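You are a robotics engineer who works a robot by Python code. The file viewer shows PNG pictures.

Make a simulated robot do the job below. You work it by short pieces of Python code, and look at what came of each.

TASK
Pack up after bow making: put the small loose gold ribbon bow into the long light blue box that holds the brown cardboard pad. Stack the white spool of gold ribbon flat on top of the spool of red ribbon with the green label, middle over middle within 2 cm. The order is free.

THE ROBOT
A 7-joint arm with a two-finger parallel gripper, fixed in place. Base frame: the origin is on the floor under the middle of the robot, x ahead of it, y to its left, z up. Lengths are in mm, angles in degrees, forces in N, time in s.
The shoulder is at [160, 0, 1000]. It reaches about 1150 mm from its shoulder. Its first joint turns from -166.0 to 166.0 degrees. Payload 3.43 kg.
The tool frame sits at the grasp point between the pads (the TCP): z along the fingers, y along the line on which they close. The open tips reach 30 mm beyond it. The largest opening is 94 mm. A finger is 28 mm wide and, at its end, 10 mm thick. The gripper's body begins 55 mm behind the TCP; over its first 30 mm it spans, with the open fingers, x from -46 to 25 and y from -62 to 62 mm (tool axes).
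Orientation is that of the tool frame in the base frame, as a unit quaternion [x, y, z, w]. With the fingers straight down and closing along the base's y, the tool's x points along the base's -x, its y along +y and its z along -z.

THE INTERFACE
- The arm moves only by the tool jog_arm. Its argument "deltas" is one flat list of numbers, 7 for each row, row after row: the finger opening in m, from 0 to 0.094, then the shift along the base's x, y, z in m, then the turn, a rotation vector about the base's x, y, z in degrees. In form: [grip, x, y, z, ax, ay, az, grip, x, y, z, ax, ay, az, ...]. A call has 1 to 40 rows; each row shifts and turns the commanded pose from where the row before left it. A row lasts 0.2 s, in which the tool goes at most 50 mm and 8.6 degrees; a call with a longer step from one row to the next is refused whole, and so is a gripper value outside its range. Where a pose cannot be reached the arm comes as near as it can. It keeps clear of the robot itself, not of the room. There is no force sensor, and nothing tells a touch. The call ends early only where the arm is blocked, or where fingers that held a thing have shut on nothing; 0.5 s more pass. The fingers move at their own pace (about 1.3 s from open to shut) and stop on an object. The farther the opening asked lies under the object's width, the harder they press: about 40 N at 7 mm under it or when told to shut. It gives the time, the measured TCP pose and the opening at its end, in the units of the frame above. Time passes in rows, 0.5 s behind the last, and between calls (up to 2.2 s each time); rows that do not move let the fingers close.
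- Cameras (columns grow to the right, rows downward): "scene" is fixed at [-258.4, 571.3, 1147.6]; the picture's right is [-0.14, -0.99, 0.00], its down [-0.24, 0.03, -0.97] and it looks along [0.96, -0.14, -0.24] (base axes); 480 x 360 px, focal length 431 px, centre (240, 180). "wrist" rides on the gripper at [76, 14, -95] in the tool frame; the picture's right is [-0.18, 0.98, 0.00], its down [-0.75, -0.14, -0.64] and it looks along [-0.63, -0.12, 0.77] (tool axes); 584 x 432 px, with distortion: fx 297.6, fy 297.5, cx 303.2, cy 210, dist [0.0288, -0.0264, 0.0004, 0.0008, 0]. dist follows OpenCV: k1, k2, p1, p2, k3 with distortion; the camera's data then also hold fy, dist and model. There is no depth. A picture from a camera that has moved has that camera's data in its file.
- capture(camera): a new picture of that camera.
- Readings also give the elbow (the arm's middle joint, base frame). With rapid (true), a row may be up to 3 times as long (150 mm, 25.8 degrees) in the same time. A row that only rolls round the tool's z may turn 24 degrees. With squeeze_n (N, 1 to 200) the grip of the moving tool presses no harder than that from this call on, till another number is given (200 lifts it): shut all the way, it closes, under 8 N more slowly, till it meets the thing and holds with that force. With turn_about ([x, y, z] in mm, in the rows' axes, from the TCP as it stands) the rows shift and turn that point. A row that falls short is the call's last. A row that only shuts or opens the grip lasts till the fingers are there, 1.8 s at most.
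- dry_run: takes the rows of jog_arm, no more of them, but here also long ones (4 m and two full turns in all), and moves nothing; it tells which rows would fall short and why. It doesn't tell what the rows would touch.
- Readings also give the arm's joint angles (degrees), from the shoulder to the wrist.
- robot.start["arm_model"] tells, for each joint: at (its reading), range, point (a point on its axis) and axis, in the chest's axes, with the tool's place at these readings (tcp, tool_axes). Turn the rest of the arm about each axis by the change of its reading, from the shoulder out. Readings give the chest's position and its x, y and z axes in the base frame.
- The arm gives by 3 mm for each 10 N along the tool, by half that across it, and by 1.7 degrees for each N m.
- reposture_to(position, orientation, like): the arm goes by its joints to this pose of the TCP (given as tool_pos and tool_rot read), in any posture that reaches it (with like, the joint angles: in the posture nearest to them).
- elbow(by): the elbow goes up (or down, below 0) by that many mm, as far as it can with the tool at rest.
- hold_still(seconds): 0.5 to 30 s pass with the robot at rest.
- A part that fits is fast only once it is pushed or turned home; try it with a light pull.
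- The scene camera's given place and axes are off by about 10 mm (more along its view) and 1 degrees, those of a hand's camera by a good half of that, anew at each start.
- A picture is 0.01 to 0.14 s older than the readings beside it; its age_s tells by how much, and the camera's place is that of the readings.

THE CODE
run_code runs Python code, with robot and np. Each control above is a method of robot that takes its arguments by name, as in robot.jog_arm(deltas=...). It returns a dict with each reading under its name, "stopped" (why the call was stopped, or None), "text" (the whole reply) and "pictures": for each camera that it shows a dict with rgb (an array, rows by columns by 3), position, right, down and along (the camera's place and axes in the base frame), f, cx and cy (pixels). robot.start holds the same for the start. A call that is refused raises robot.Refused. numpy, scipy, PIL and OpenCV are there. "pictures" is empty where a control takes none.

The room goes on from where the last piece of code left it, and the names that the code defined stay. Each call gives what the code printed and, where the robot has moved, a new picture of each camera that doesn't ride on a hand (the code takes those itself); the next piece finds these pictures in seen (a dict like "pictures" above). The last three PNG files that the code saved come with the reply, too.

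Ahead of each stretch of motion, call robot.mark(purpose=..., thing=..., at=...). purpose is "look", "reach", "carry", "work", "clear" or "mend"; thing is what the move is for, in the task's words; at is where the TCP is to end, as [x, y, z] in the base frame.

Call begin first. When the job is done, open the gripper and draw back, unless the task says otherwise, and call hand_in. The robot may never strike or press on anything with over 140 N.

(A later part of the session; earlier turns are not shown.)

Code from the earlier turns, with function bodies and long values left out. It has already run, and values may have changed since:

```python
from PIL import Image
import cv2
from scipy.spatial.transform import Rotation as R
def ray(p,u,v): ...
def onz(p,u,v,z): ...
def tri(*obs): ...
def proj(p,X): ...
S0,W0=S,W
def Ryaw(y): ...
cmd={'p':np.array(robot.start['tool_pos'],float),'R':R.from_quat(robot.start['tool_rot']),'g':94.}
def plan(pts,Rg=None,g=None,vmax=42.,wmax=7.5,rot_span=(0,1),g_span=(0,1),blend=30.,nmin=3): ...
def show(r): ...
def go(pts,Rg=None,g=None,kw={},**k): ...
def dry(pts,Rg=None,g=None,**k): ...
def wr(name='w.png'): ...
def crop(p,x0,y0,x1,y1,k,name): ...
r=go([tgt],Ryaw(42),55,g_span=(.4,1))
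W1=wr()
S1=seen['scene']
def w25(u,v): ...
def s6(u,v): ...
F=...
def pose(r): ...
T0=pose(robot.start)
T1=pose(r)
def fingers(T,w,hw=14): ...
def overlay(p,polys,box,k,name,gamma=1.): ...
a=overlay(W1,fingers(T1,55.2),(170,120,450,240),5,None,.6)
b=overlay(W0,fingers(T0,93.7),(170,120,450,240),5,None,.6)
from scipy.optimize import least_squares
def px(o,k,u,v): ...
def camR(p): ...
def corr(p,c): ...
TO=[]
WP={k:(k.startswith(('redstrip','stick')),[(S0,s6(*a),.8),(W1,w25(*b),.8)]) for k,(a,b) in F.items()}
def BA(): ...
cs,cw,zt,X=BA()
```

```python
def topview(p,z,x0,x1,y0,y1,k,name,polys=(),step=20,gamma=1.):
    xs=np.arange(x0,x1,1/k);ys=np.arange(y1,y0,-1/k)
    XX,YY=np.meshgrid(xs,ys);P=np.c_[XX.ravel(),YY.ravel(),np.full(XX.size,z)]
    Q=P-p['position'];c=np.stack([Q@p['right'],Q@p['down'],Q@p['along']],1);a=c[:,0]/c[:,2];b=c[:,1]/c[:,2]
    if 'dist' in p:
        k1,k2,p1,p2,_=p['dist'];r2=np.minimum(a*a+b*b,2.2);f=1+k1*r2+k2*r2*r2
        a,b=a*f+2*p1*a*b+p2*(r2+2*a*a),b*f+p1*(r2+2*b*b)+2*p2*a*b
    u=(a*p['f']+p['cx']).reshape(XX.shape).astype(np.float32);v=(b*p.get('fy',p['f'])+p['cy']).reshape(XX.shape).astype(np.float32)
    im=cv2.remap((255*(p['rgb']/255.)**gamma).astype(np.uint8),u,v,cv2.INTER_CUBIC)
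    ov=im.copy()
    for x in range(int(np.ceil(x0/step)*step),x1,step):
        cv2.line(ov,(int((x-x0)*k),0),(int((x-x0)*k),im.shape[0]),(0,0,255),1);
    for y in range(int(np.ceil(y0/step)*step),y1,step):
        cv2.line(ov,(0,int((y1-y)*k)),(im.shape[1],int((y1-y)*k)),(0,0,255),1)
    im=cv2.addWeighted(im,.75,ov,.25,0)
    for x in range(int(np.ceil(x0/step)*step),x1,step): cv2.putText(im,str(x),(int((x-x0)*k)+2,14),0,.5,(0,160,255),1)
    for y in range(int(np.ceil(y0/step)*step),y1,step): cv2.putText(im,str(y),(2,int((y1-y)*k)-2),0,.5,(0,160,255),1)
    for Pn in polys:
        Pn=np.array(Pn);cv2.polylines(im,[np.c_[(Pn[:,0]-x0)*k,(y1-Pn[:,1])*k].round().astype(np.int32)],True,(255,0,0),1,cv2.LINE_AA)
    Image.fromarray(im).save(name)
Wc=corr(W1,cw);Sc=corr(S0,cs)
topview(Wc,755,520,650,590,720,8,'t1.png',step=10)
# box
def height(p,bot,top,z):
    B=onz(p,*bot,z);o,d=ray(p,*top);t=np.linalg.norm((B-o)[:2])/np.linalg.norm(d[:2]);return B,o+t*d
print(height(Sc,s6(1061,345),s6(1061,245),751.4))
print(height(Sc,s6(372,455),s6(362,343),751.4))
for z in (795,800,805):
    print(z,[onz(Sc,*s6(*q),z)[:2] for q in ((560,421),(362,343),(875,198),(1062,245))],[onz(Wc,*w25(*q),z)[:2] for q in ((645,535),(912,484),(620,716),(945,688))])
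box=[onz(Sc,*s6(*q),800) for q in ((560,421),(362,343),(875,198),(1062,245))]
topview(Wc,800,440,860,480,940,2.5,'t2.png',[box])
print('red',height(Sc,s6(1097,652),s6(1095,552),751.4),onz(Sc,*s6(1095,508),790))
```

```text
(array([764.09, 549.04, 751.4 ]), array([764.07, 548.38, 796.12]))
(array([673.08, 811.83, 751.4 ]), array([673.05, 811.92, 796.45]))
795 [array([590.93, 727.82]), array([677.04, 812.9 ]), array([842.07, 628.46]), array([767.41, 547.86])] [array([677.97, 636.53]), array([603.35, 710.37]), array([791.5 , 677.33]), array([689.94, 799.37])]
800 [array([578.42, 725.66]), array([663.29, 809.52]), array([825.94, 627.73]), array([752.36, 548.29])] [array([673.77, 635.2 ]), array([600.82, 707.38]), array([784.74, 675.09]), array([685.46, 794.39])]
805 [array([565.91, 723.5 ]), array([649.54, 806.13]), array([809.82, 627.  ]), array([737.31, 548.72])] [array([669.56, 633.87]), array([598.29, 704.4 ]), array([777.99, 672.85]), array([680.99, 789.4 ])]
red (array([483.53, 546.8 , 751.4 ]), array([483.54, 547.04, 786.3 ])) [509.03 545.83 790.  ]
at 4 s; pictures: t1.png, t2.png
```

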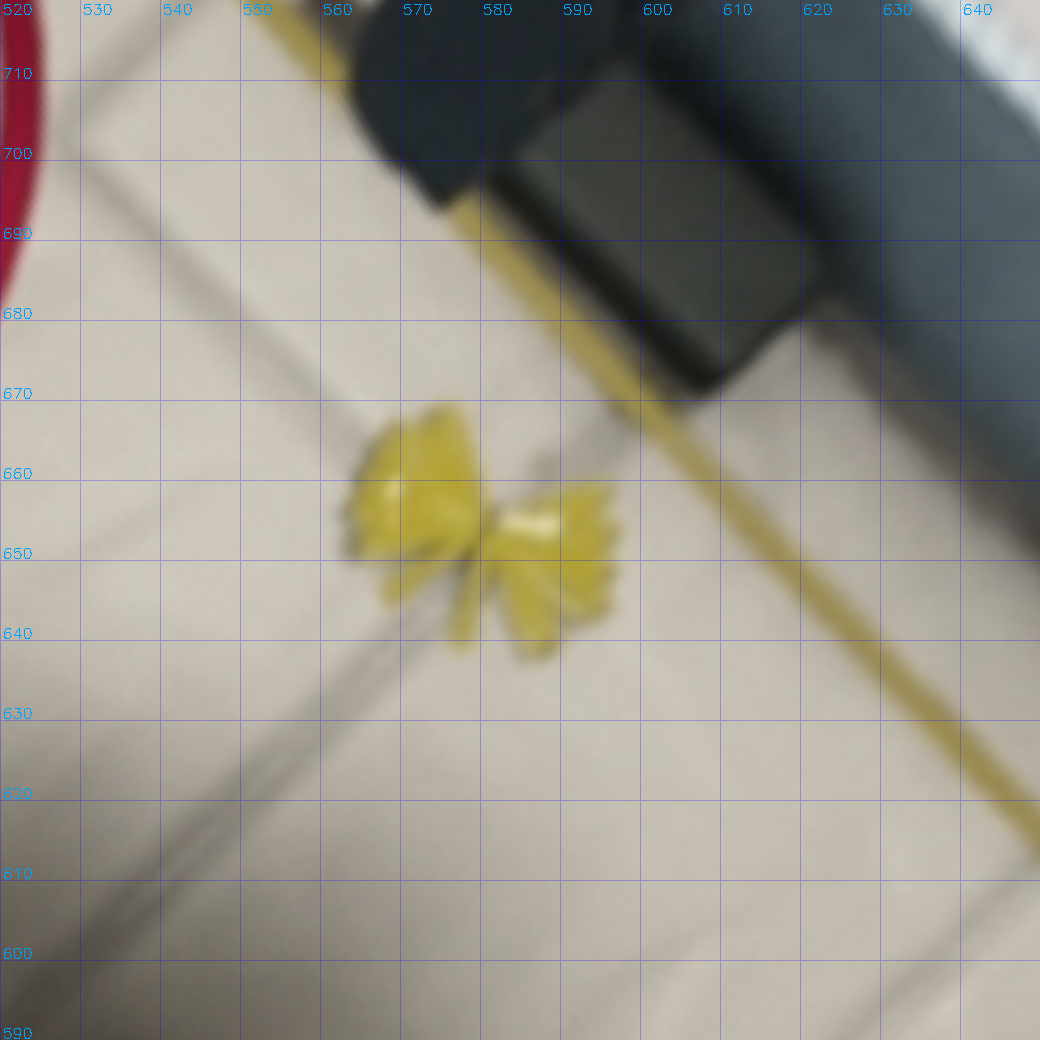

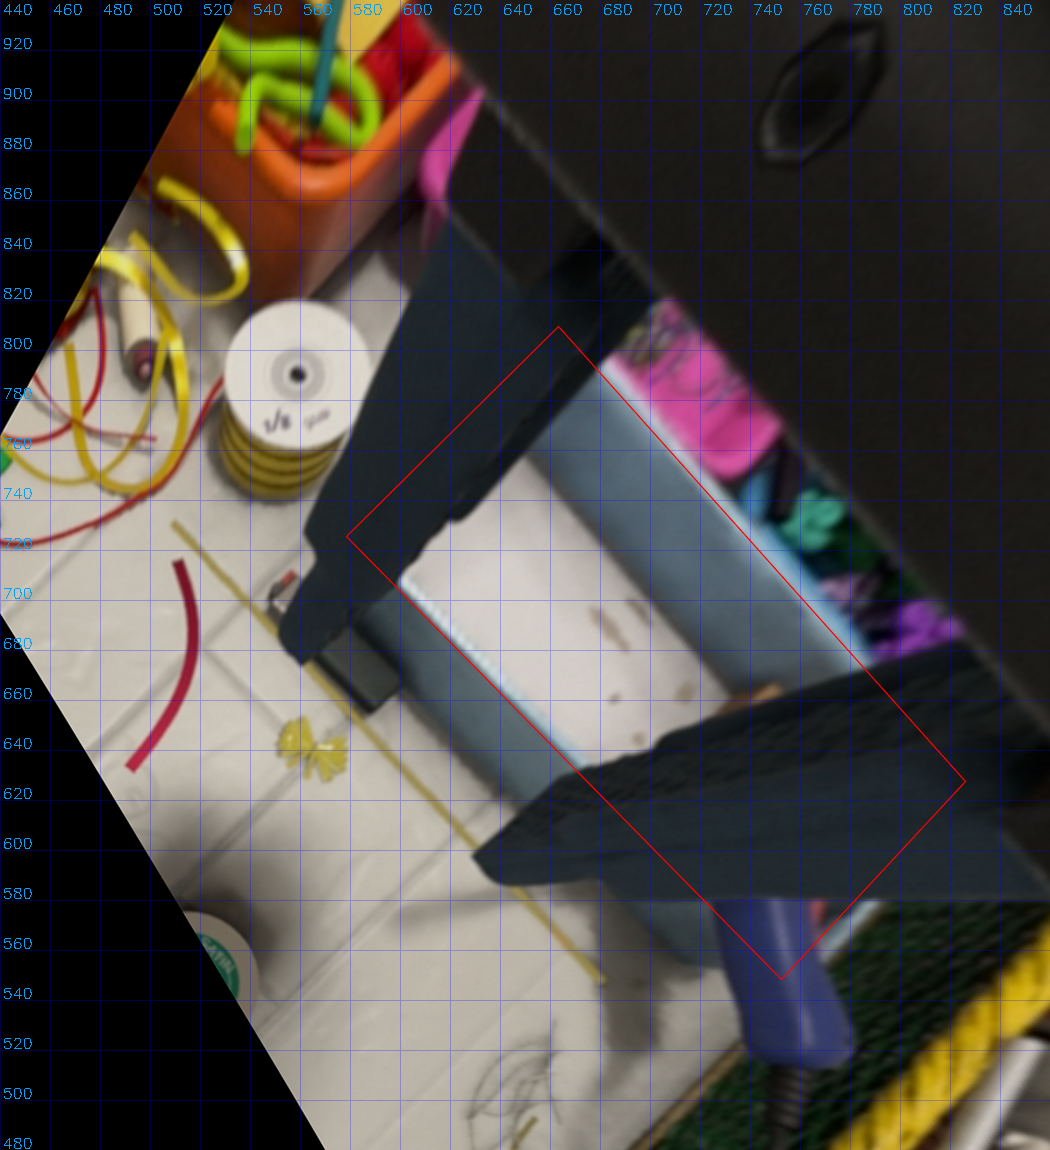

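```python
robot.mark(purpose='reach',thing='small loose gold ribbon bow',at=[580,653,783])
r=go([[580.5,652.5,815]],Ryaw(62),48)
T2=pose(r);W2=wr()
S2=robot.capture(camera='scene')['pictures']['scene']
overlay(corr(S2,cs),fingers(T2,r['width']+2,13),(115,215,195,280),14,'o2.png',.7)
print(T2[1].inv().apply(W2['position']-T2[0]))
topview(corr(W2,cw),755,520,650,590,720,8,'t1.png',fingers(T2,r['width']+2,13),step=10)
```

```text
{'stopped': None, 'clock': 6.0, 'tool_pos': [580.8, 650.5, 816.8], 'tool_rot': [-0.515, 0.857, -0.002, -0.001], 'width': 48.1, 'joint angles': [-44.5, 52.8, 21.2, 80.2, -21.9, 51.2, 9.7], 'elbow': [452.1, 304.4, 1270.3]}
[ 76.14  14.53 -92.95]
at 6 s; pictures: scene, w.png, o2.png, t1.png
```

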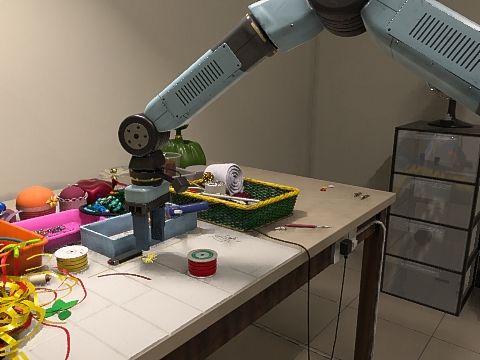

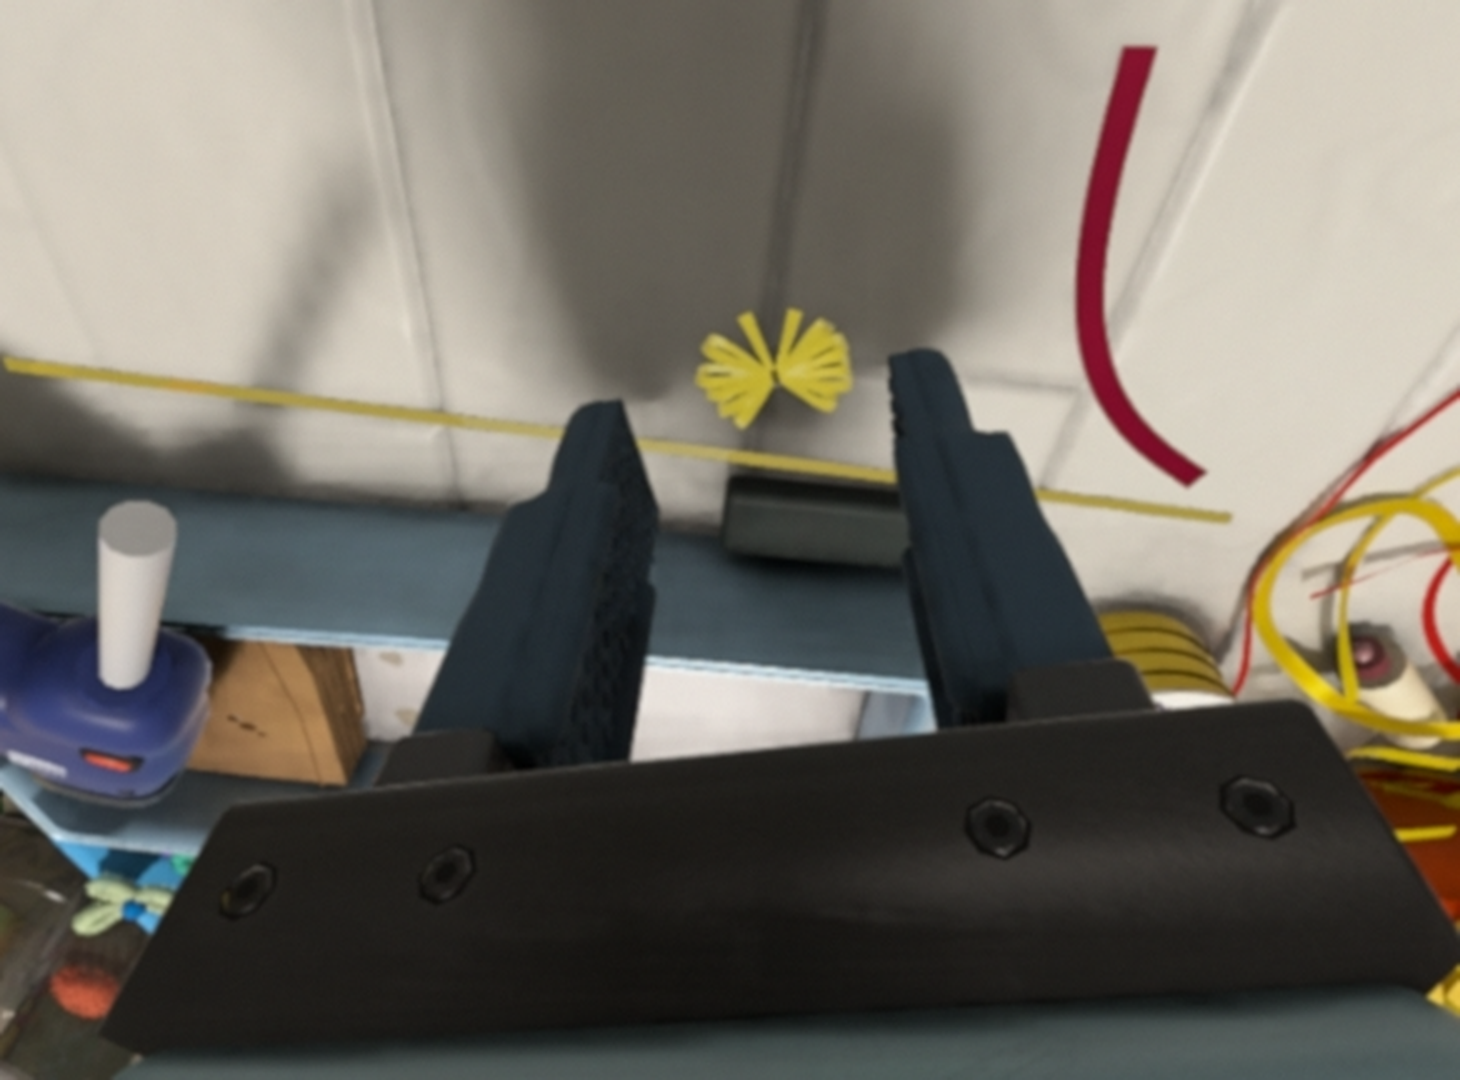

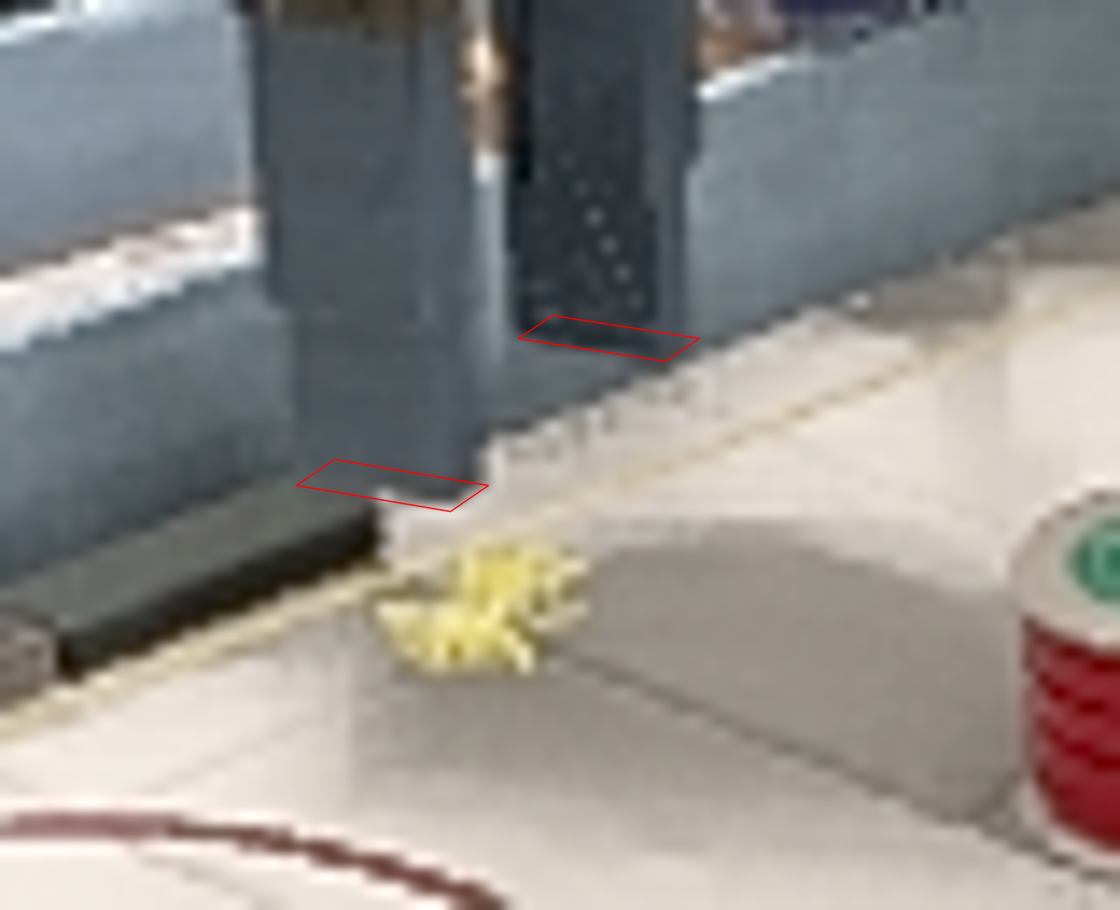

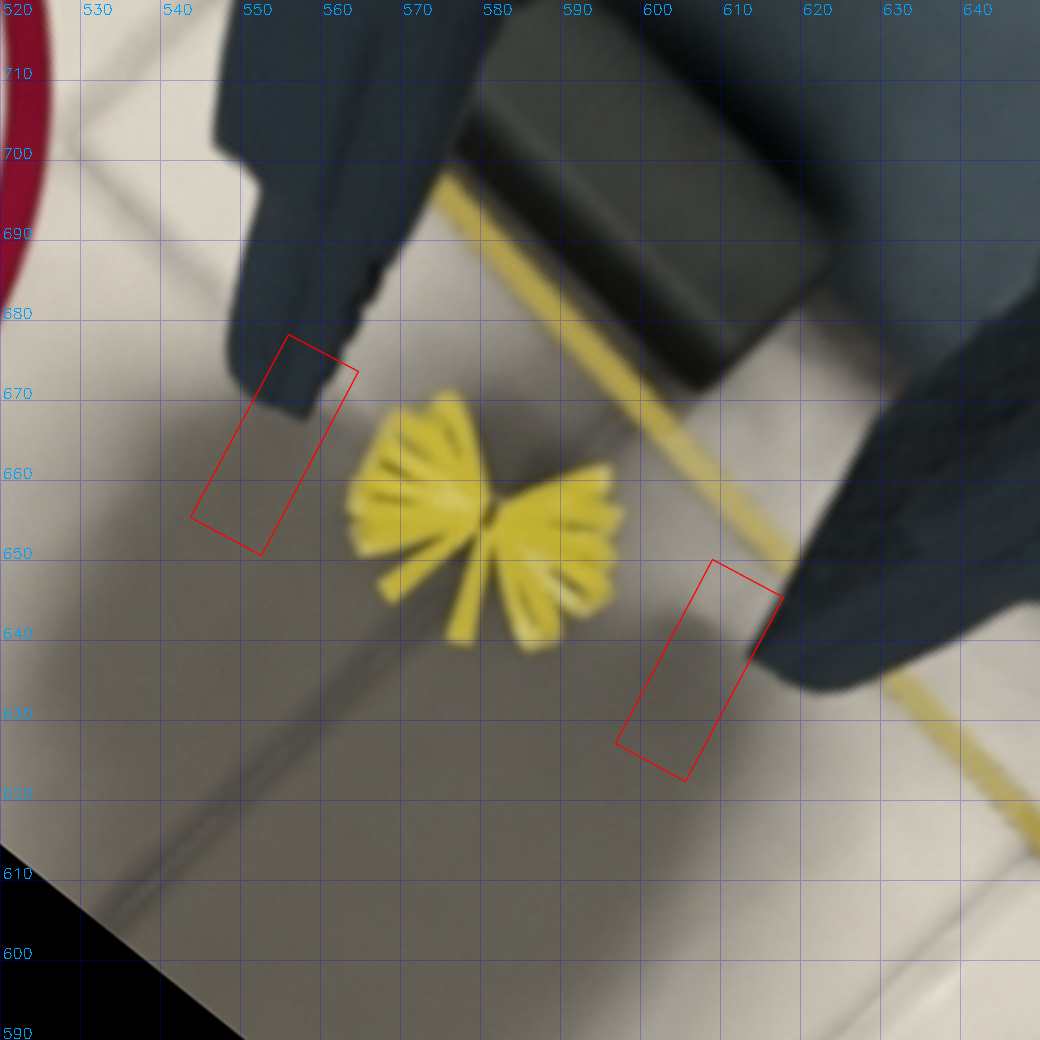

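```python
for n,uv in {'bow':(775,373),'redstripA':(1197,480),'redstripB':(1140,46),'stickA':(1231,518),'stickB':(5,364),'threadtip':(1366,652)}.items(): WP[n][1].append((W2,w25(*uv),1.))
WP['tailL']=(False,[(W1,px((295,95),16,312,308),.8),(W2,w25(744,314),1)])
WP['tailR']=(False,[(W1,px((295,95),16,495,222),.8),(W2,w25(795,309),1)])
WP['loopL']=(False,[(W1,px((295,95),16,432,752),.8),(W2,w25(744,428),1)])
WP['loopR']=(False,[(W1,px((295,95),16,755,570),.8),(W2,w25(833,411),1)])
cs,cw,zt,X=BA()
print(robot.start['arm_model']['tcp'], r['chest position'], r['chest axes'])
def fk(r):
    m=robot.start['arm_model'];p=np.array(m['tcp'],float)
    for i in range(6,-1,-1):
        Rr=R.from_rotvec(np.array(m['axis'][i])*(r['joint angles'][i]-m['at'][i]),degrees=True);q=np.array(m['point'][i]);p=q+Rr.apply(p-q)
    return np.array(r['chest position'])+p@np.array(r['chest axes'])
print(fk(r),cmd['p'],r['tool_pos'],W2['position']-T2[1].apply([76,14,-95]))
```

```text
scene [ -0.96   9.99 -19.91  -0.36  -0.74  -0.74] wrist [ 0.44 -2.21 -0.07  0.03 -0.27 -0.3 ] [0.54 0.52 0.92 0.15 0.22 0.25] 
misc [ 13.29   1.14  23.9  -63.66  39.64  21.77 751.15] [0.37 0.37 0.78 0.6  0.59 0.47 1.22] rms 0.5052806627396783 max 1.6594663317221814
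bow [580.24 654.86 754.4 ] [1.01 1.08 2.31]
goldhole [563.03 805.74 784.92] [1.4  1.89 1.96]
redstripA [514.84 748.41 751.13] [0.81 1.16 1.27]
redstripB [491.37 645.76 751.08] [0.62 0.73 1.27]
stickA [512.35 766.64 751.18] [0.87 1.24 1.26]
stickB [723.52 541.73 750.98] [1.88 1.12 1.37]
threadtip [498.26 833.68 760.16] [1.17 1.63 1.39]
mat [596.17 315.86 751.39] [1.73 1.85 1.4 ]
bit [741.42 338.06 748.79] [3.55 2.19 2.97]
hook [757.59 319.13 750.99] [3.31 2.16 3.02]
tailL [576.24 638.88 757.21] [ 3.2   3.15 10.34]
tailR [567.55 645.55 754.93] [2.14 2.79 8.24]
loopL [591.07 656.87 766.  ] [3.02 3.12 7.21]
loopR [573.29 666.8  763.9 ] [1.77 2.75 5.68]
[373.2, 63.3, 28.6] [159.1, 0.1, 998.2] [[1.0, 0.0, -0.0006], [0.0, 1.0, -0.0001], [0.0006, 0.0001, 1.0]]
[578.69 650.66 817.1 ] [580.5 652.5 815. ] [580.8, 650.5, 816.8] [580.27 650.61 814.75]
at 6 s; pictures: none, as the robot has not moved
```

```python
def grip(g,**kw):
    r=robot.jog_arm(deltas=[g/1000,0,0,0,0,0,0],**kw);cmd['g']=g;show(r);return r
rows,end=plan([[579.7,654.6,781.5]],Ryaw(64),48,vmax=14)
rows=np.vstack([rows,np.zeros(7)])
r=robot.jog_arm(deltas=[float(x) for x in rows.ravel()],squeeze_n=10)
cmd['p'],cmd['R'],cmd['g']=end[0],end[1],0.
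show(r)
T3=pose(r);W3=wr()
S3=robot.capture(camera='scene')['pictures']['scene']
crop(S3,115,215,195,280,14,'o2.png')
```

```text
{'stopped': None, 'clock': 8.8, 'tool_pos': [579.8, 655.0, 781.8], 'tool_rot': [-0.53, 0.848, 0.001, -0.002], 'width': 30.3, 'joint angles': [-44.9, 55.6, 20.9, 79.7, -22.7, 49.1, 8.6], 'elbow': [458.0, 316.2, 1250.5]}
at 9 s; pictures: scene, w.png, o2.png
```

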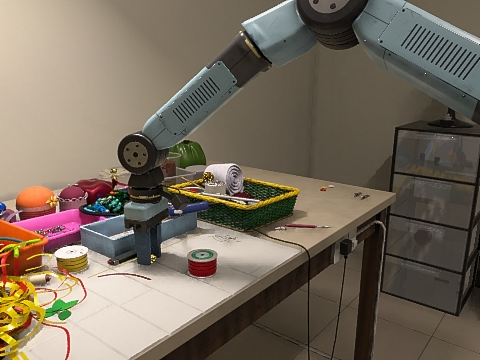

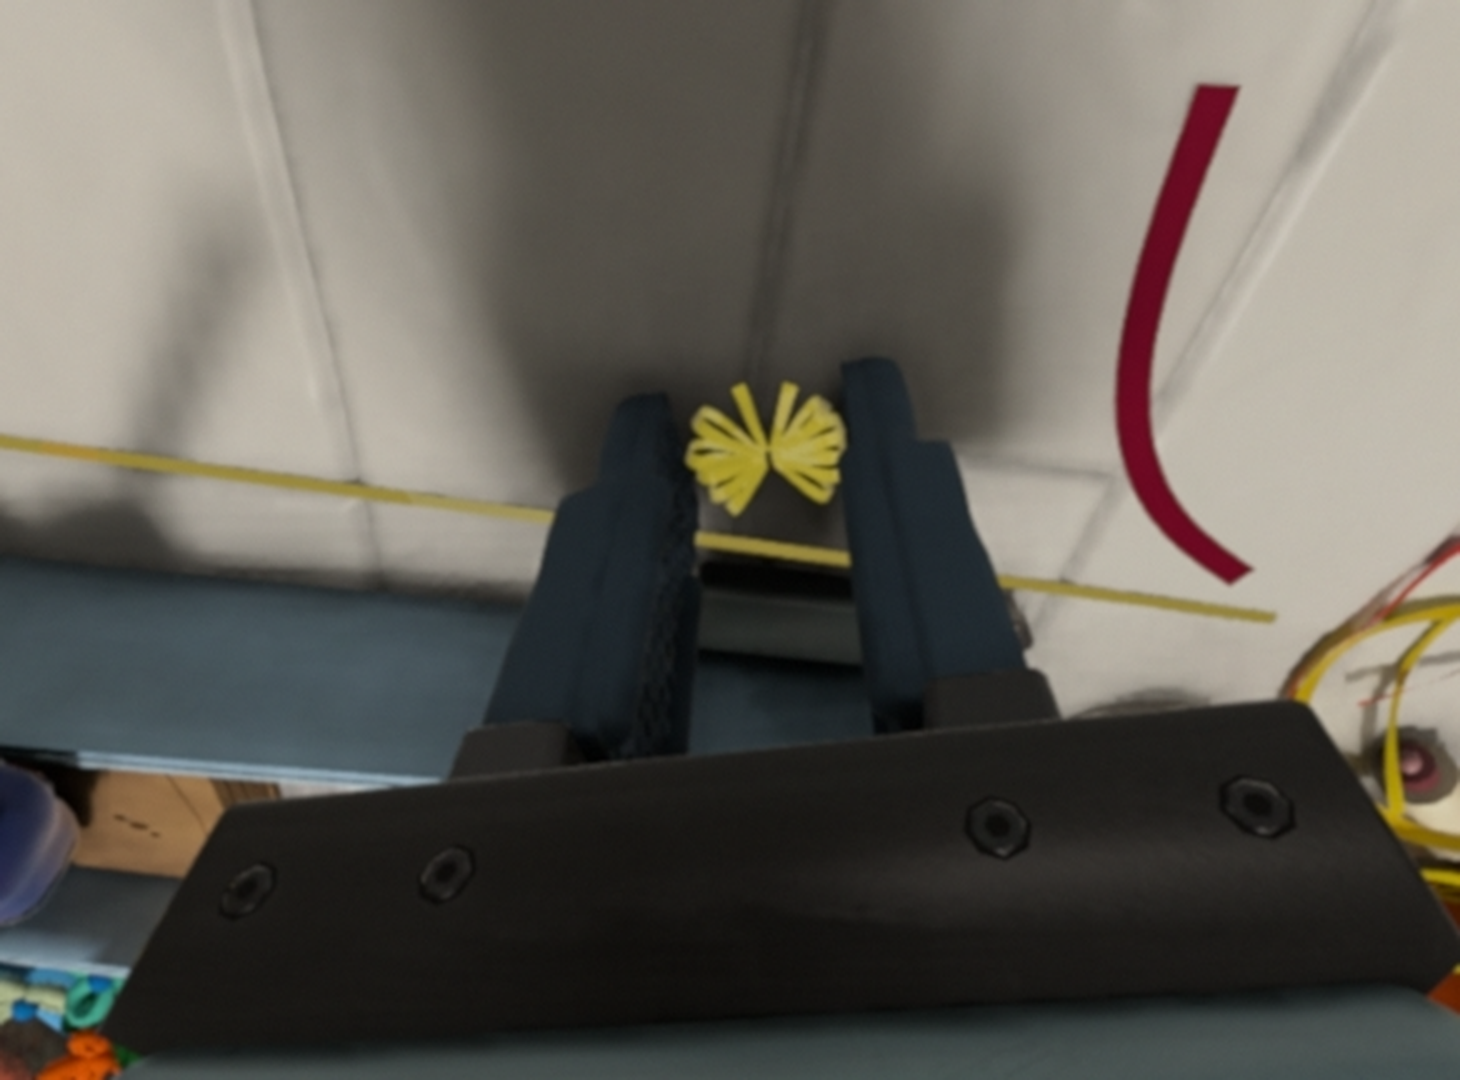

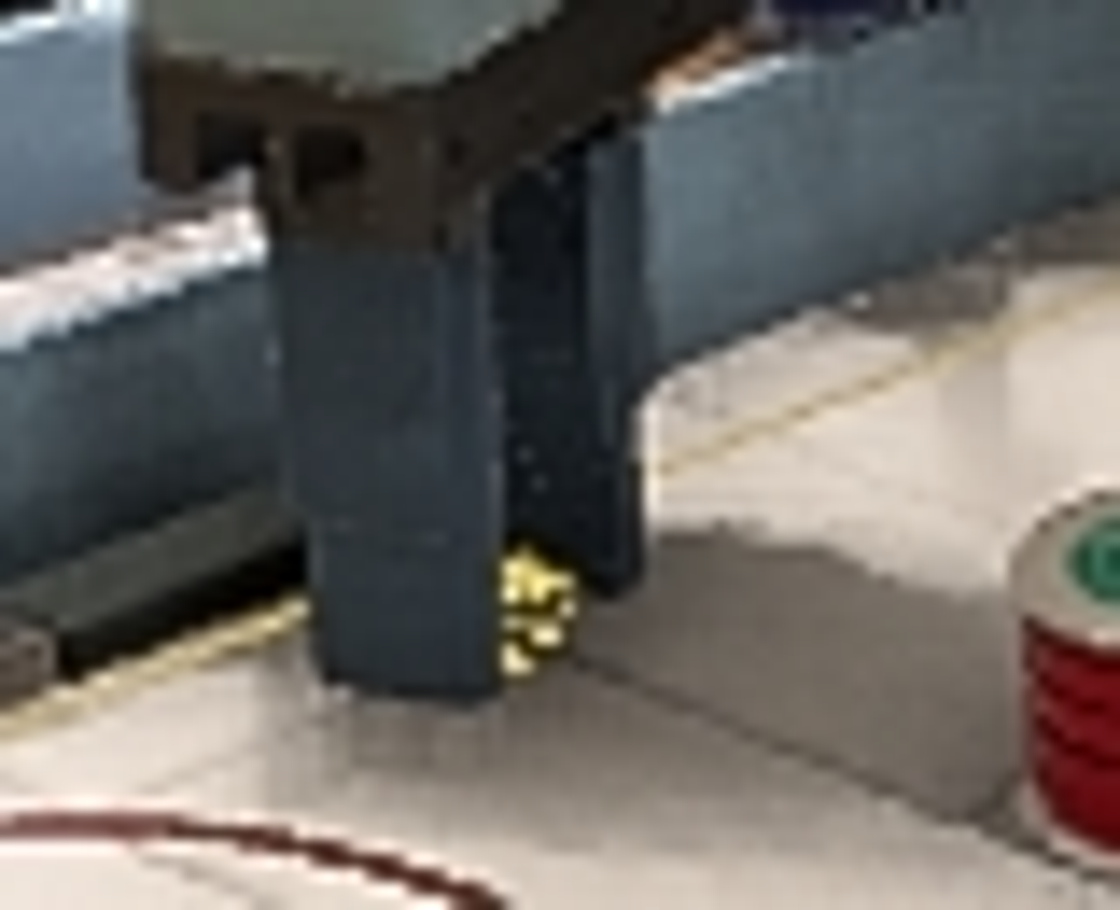

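```python
Wc=corr(W1,cw);Sc=corr(S0,cs)
for z in (752,755,758,761):
    n=np.array([.745,.667])
    print(z,'floor edge',[round(onz(Sc,*s6(*q),z)[:2]@n,1) for q in ((560,392),(740,328))],[round(onz(Wc,*w25(*q),z)[:2]@n,1) for q in ((650,644),(925,617))])
print('far rim inner',[round(onz(Wc,*w25(*q),796)[:2]@n,1) for q in ((640,709),(940,682))])
robot.mark(purpose='carry',thing='small loose gold ribbon bow',at=[683,716,788])
r=go([[579.7,654.6,852],[683,716,852],[683,716,825]],blend=35,vmax=30)
T4=pose(r);W4=wr()
S4=robot.capture(camera='scene')['pictures']['scene']
crop(S4,70,180,210,280,10,'o2.png')
```

```text
752 floor edge [np.float64(1045.2), np.float64(1052.3)] [np.float64(1039.8), np.float64(1044.5)]
755 floor edge [np.float64(1038.5), np.float64(1045.5)] [np.float64(1036.5), np.float64(1041.2)]
758 floor edge [np.float64(1031.8), np.float64(1038.8)] [np.float64(1033.3), np.float64(1037.9)]
761 floor edge [np.float64(1025.1), np.float64(1032.1)] [np.float64(1030.0), np.float64(1034.6)]
far rim inner [np.float64(1037.2), np.float64(1041.7)]
{'stopped': None, 'clock': 11.2, 'tool_pos': [679.8, 714.9, 823.7], 'tool_rot': [-0.529, 0.849, -0.002, 0.0], 'width': 22.4, 'joint angles': [-45.6, 65.5, 21.2, 51.0, -21.2, 66.6, -0.5], 'elbow': [477.9, 347.5, 1169.4]}
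at 11 s; pictures: scene, w.png, o2.png
```

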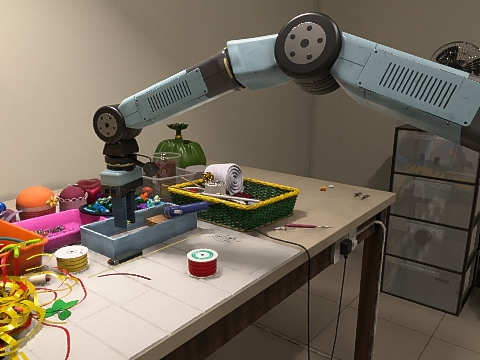

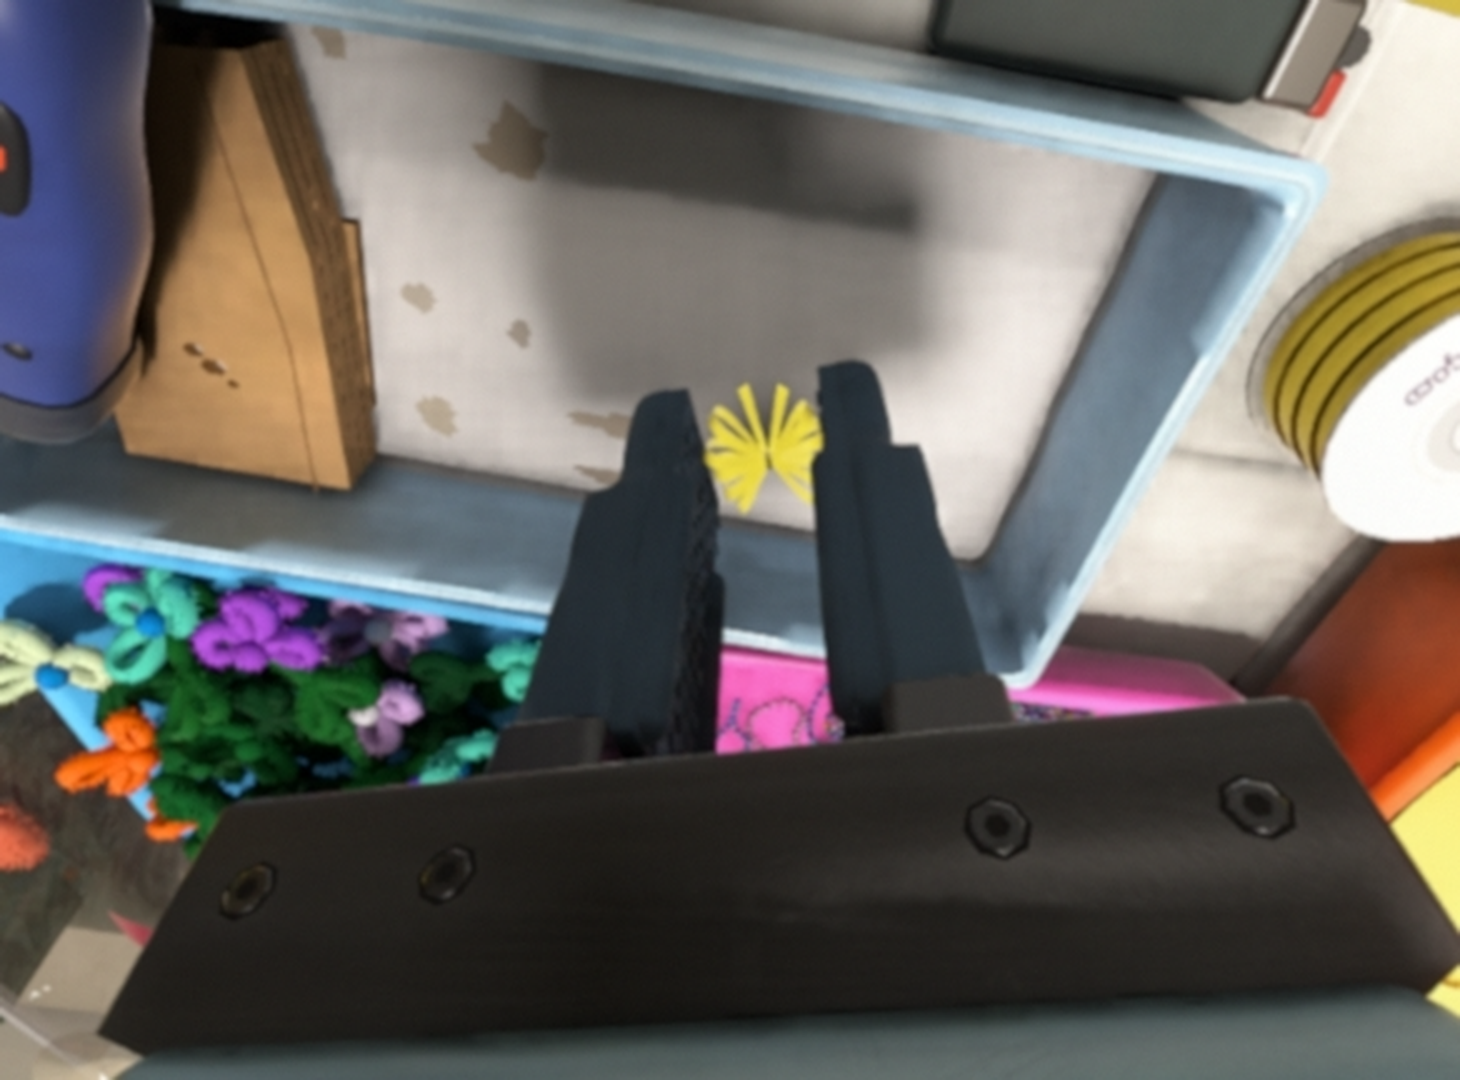

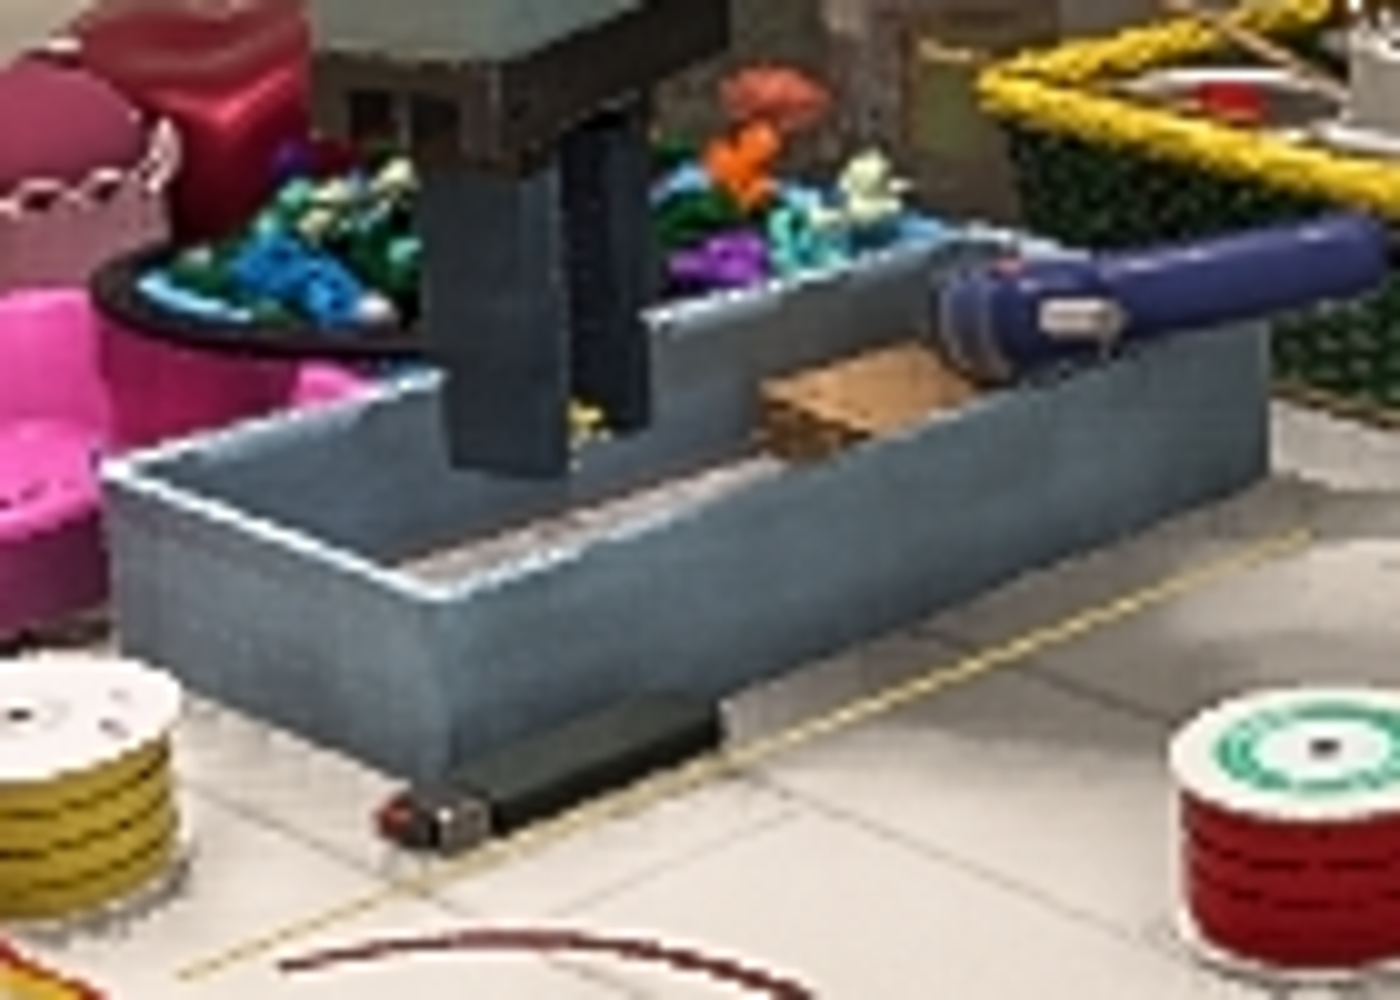

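```python
W4c=corr(W4,cw);W2c=corr(W2,cw);W3c=corr(W3,cw)
for a,b in (((643,579),(419,296)),((689,579),(518,332)),((661,622),(436,414))): print(tri((Wc,*w25(*a)),(W4c,*w25(*b))))
print('orange corner',tri((Wc,*w25(1250,590)),(Sc,*s6(160,425))))
print('yellow loop tip',tri((Wc,*w25(1280,500)),(Sc,*s6(190,515))))
print('yellow loop 2',tri((Wc,*w25(1220,335)),(Sc,*s6(345,670)),(W2c,*w25(1258,600))))
print('red ribbon',tri((Wc,*w25(1232,435)),(Sc,*s6(235,590))))
print(W4['position']-T4[1].apply([77,14,-93.3]),fk(r))
topview(Wc,760,460,700,720,940,5,'t1.png',step=20)
crop(W1,410,80,584,300,6,'c.png')
crop(S0,10,225,110,305,14,'c2.png')
```

```text
(array([736.1, 659.9, 755.8]), [1.1, 1.1])
(array([723.9, 678.8, 756.6]), [0.9, 0.9])
(array([758. , 681.2, 756.4]), [1.6, 1.6])
orange corner (array([569.7, 853.4, 806. ]), [1.7, 1.7])
yellow loop tip (array([538.1, 838.3, 789.1]), [0.9, 0.9])
yellow loop 2 (array([511.6, 791.6, 750.8]), [3.0, 8.1, 8.7])
red ribbon (array([533.4, 824.4, 763. ]), [0.6, 0.6])
[680.8  716.33 824.59] [678.99 716.14 825.49]
at 11 s; pictures: t1.png, c.png, c2.png
```

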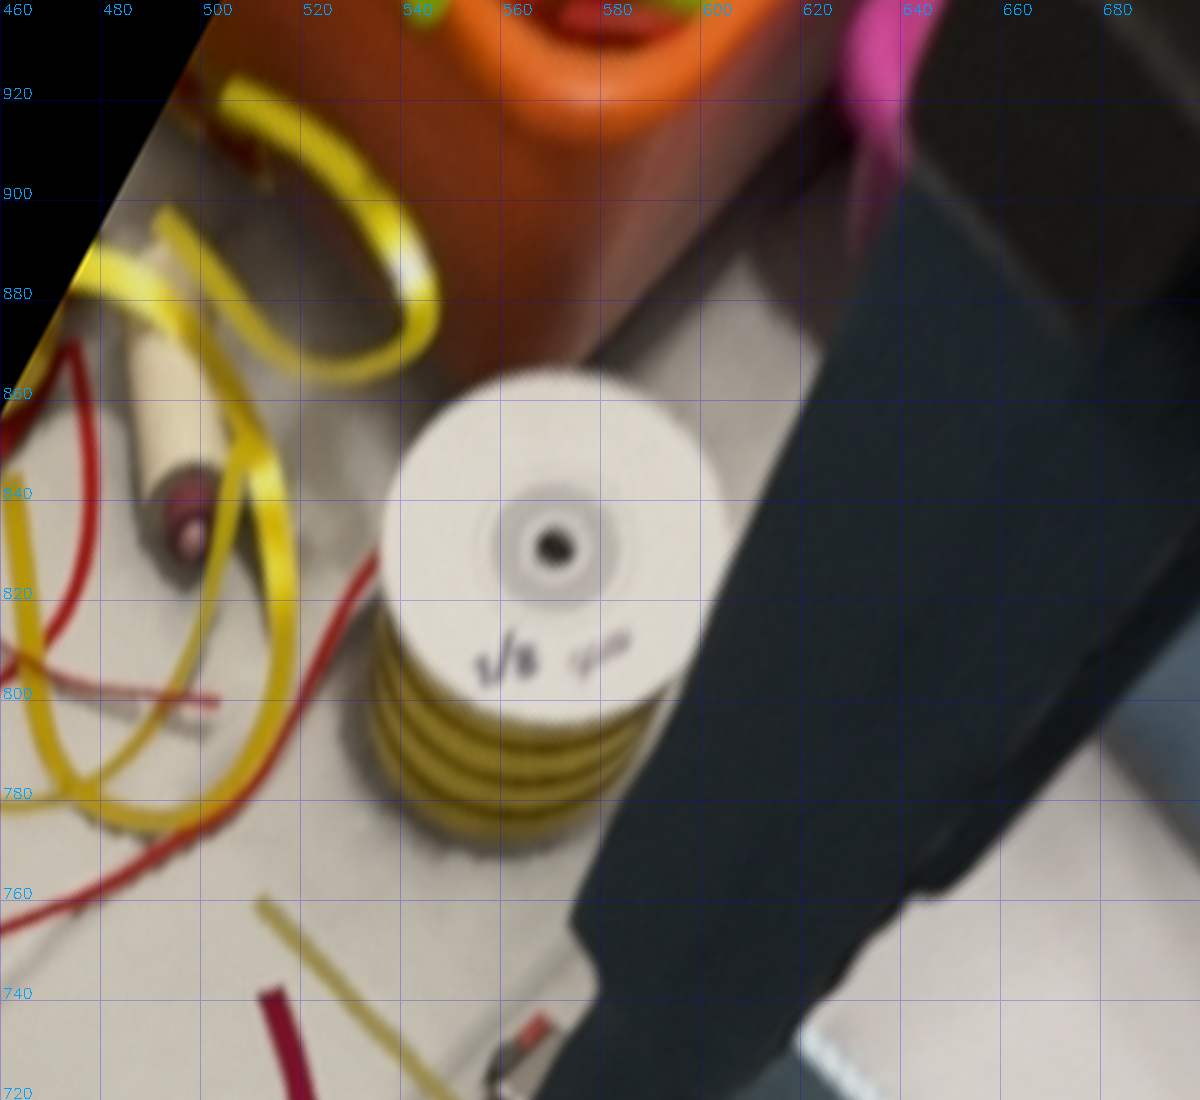

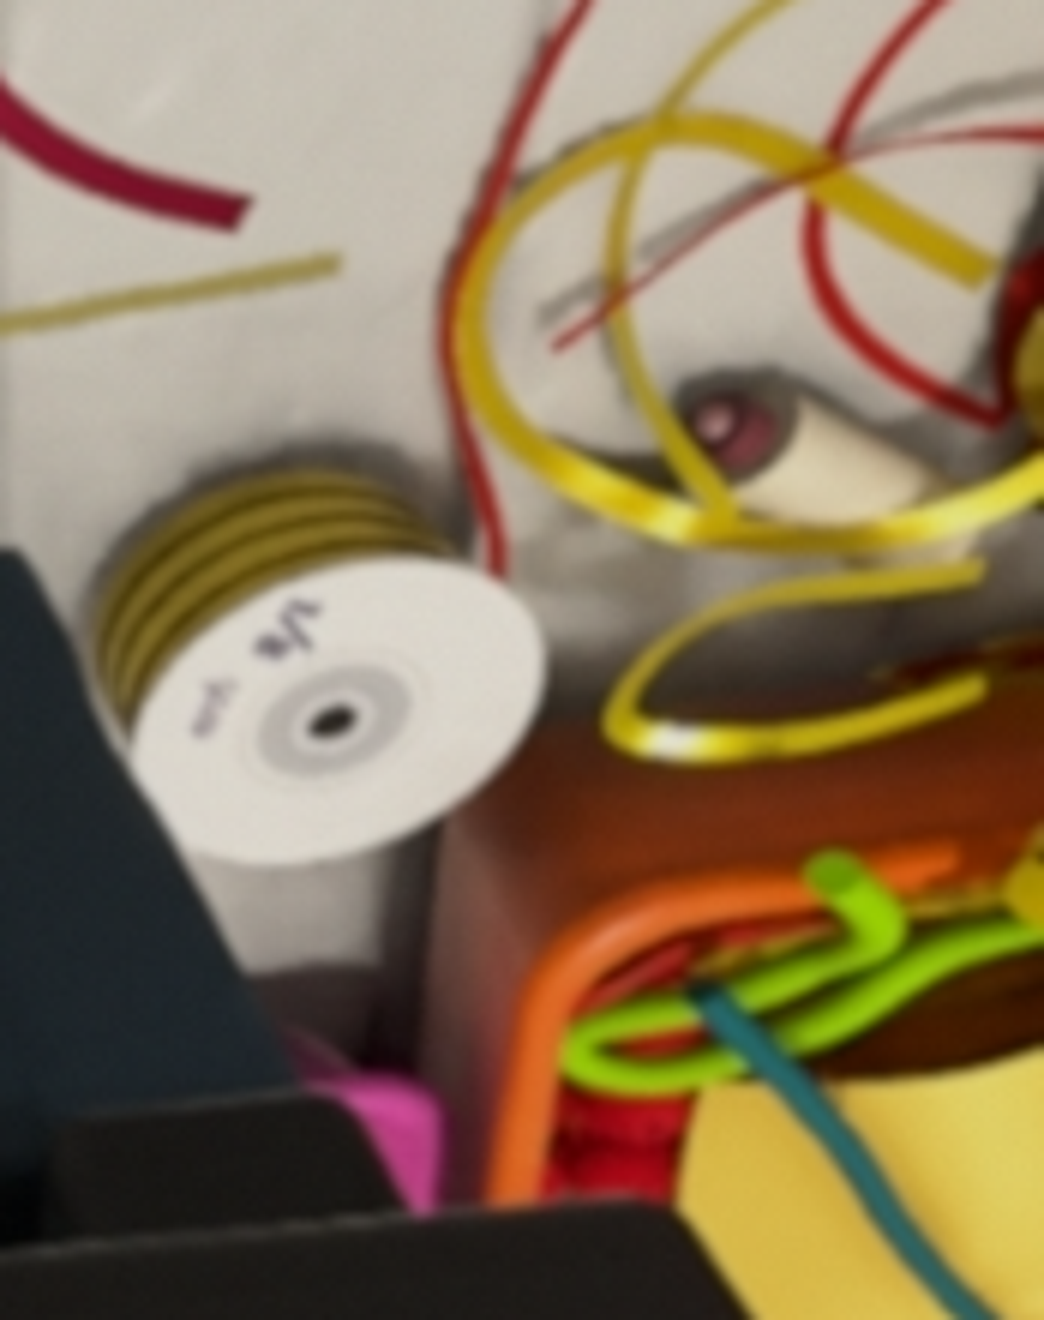

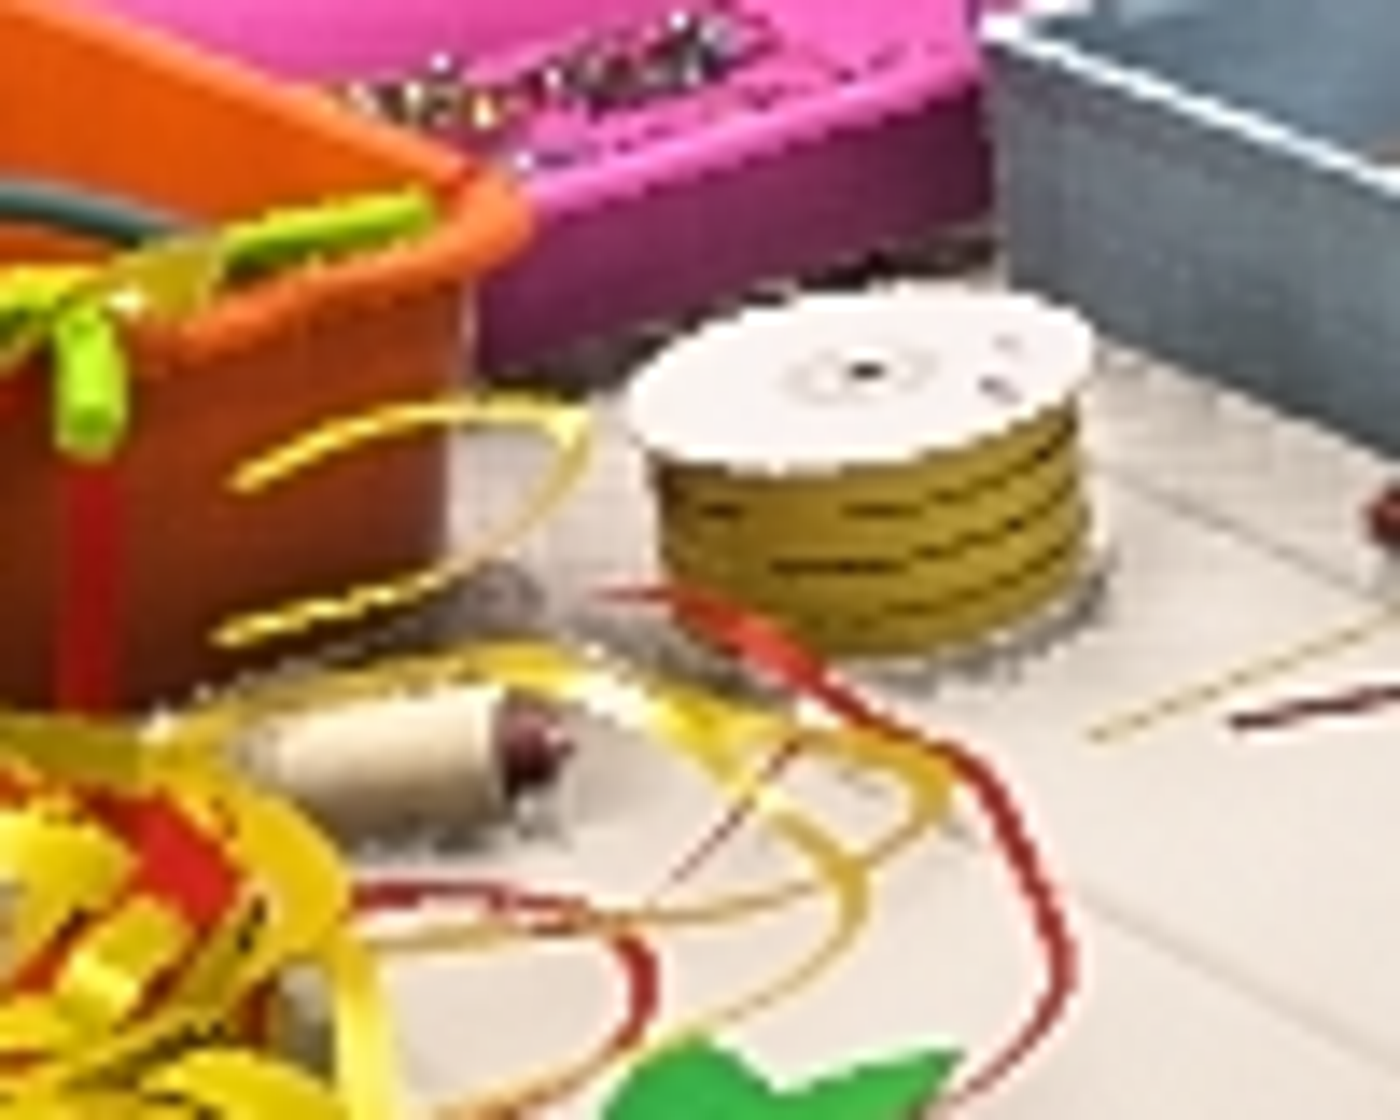

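```python
r=go([[683,716,787.5]],vmax=16)
robot.mark(purpose='clear',thing='small loose gold ribbon bow',at=[683,716,845])
r=grip(46)
W5=wr()
```

```text
{'stopped': None, 'clock': 12.4, 'tool_pos': [681.5, 716.3, 787.8], 'tool_rot': [-0.529, 0.849, -0.002, 0.0], 'width': 22.4, 'joint angles': [-45.8, 68.0, 20.6, 50.7, -21.5, 64.4, -0.4], 'elbow': [481.5, 351.5, 1151.2]}
{'stopped': None, 'clock': 13.2, 'tool_pos': [682.0, 716.7, 787.7], 'tool_rot': [-0.529, 0.849, -0.002, 0.0], 'width': 45.6, 'joint angles': [-45.9, 67.9, 20.6, 50.7, -21.5, 64.4, -0.4], 'elbow': [481.5, 351.5, 1151.2]}
at 13 s; pictures: scene, w.png
```

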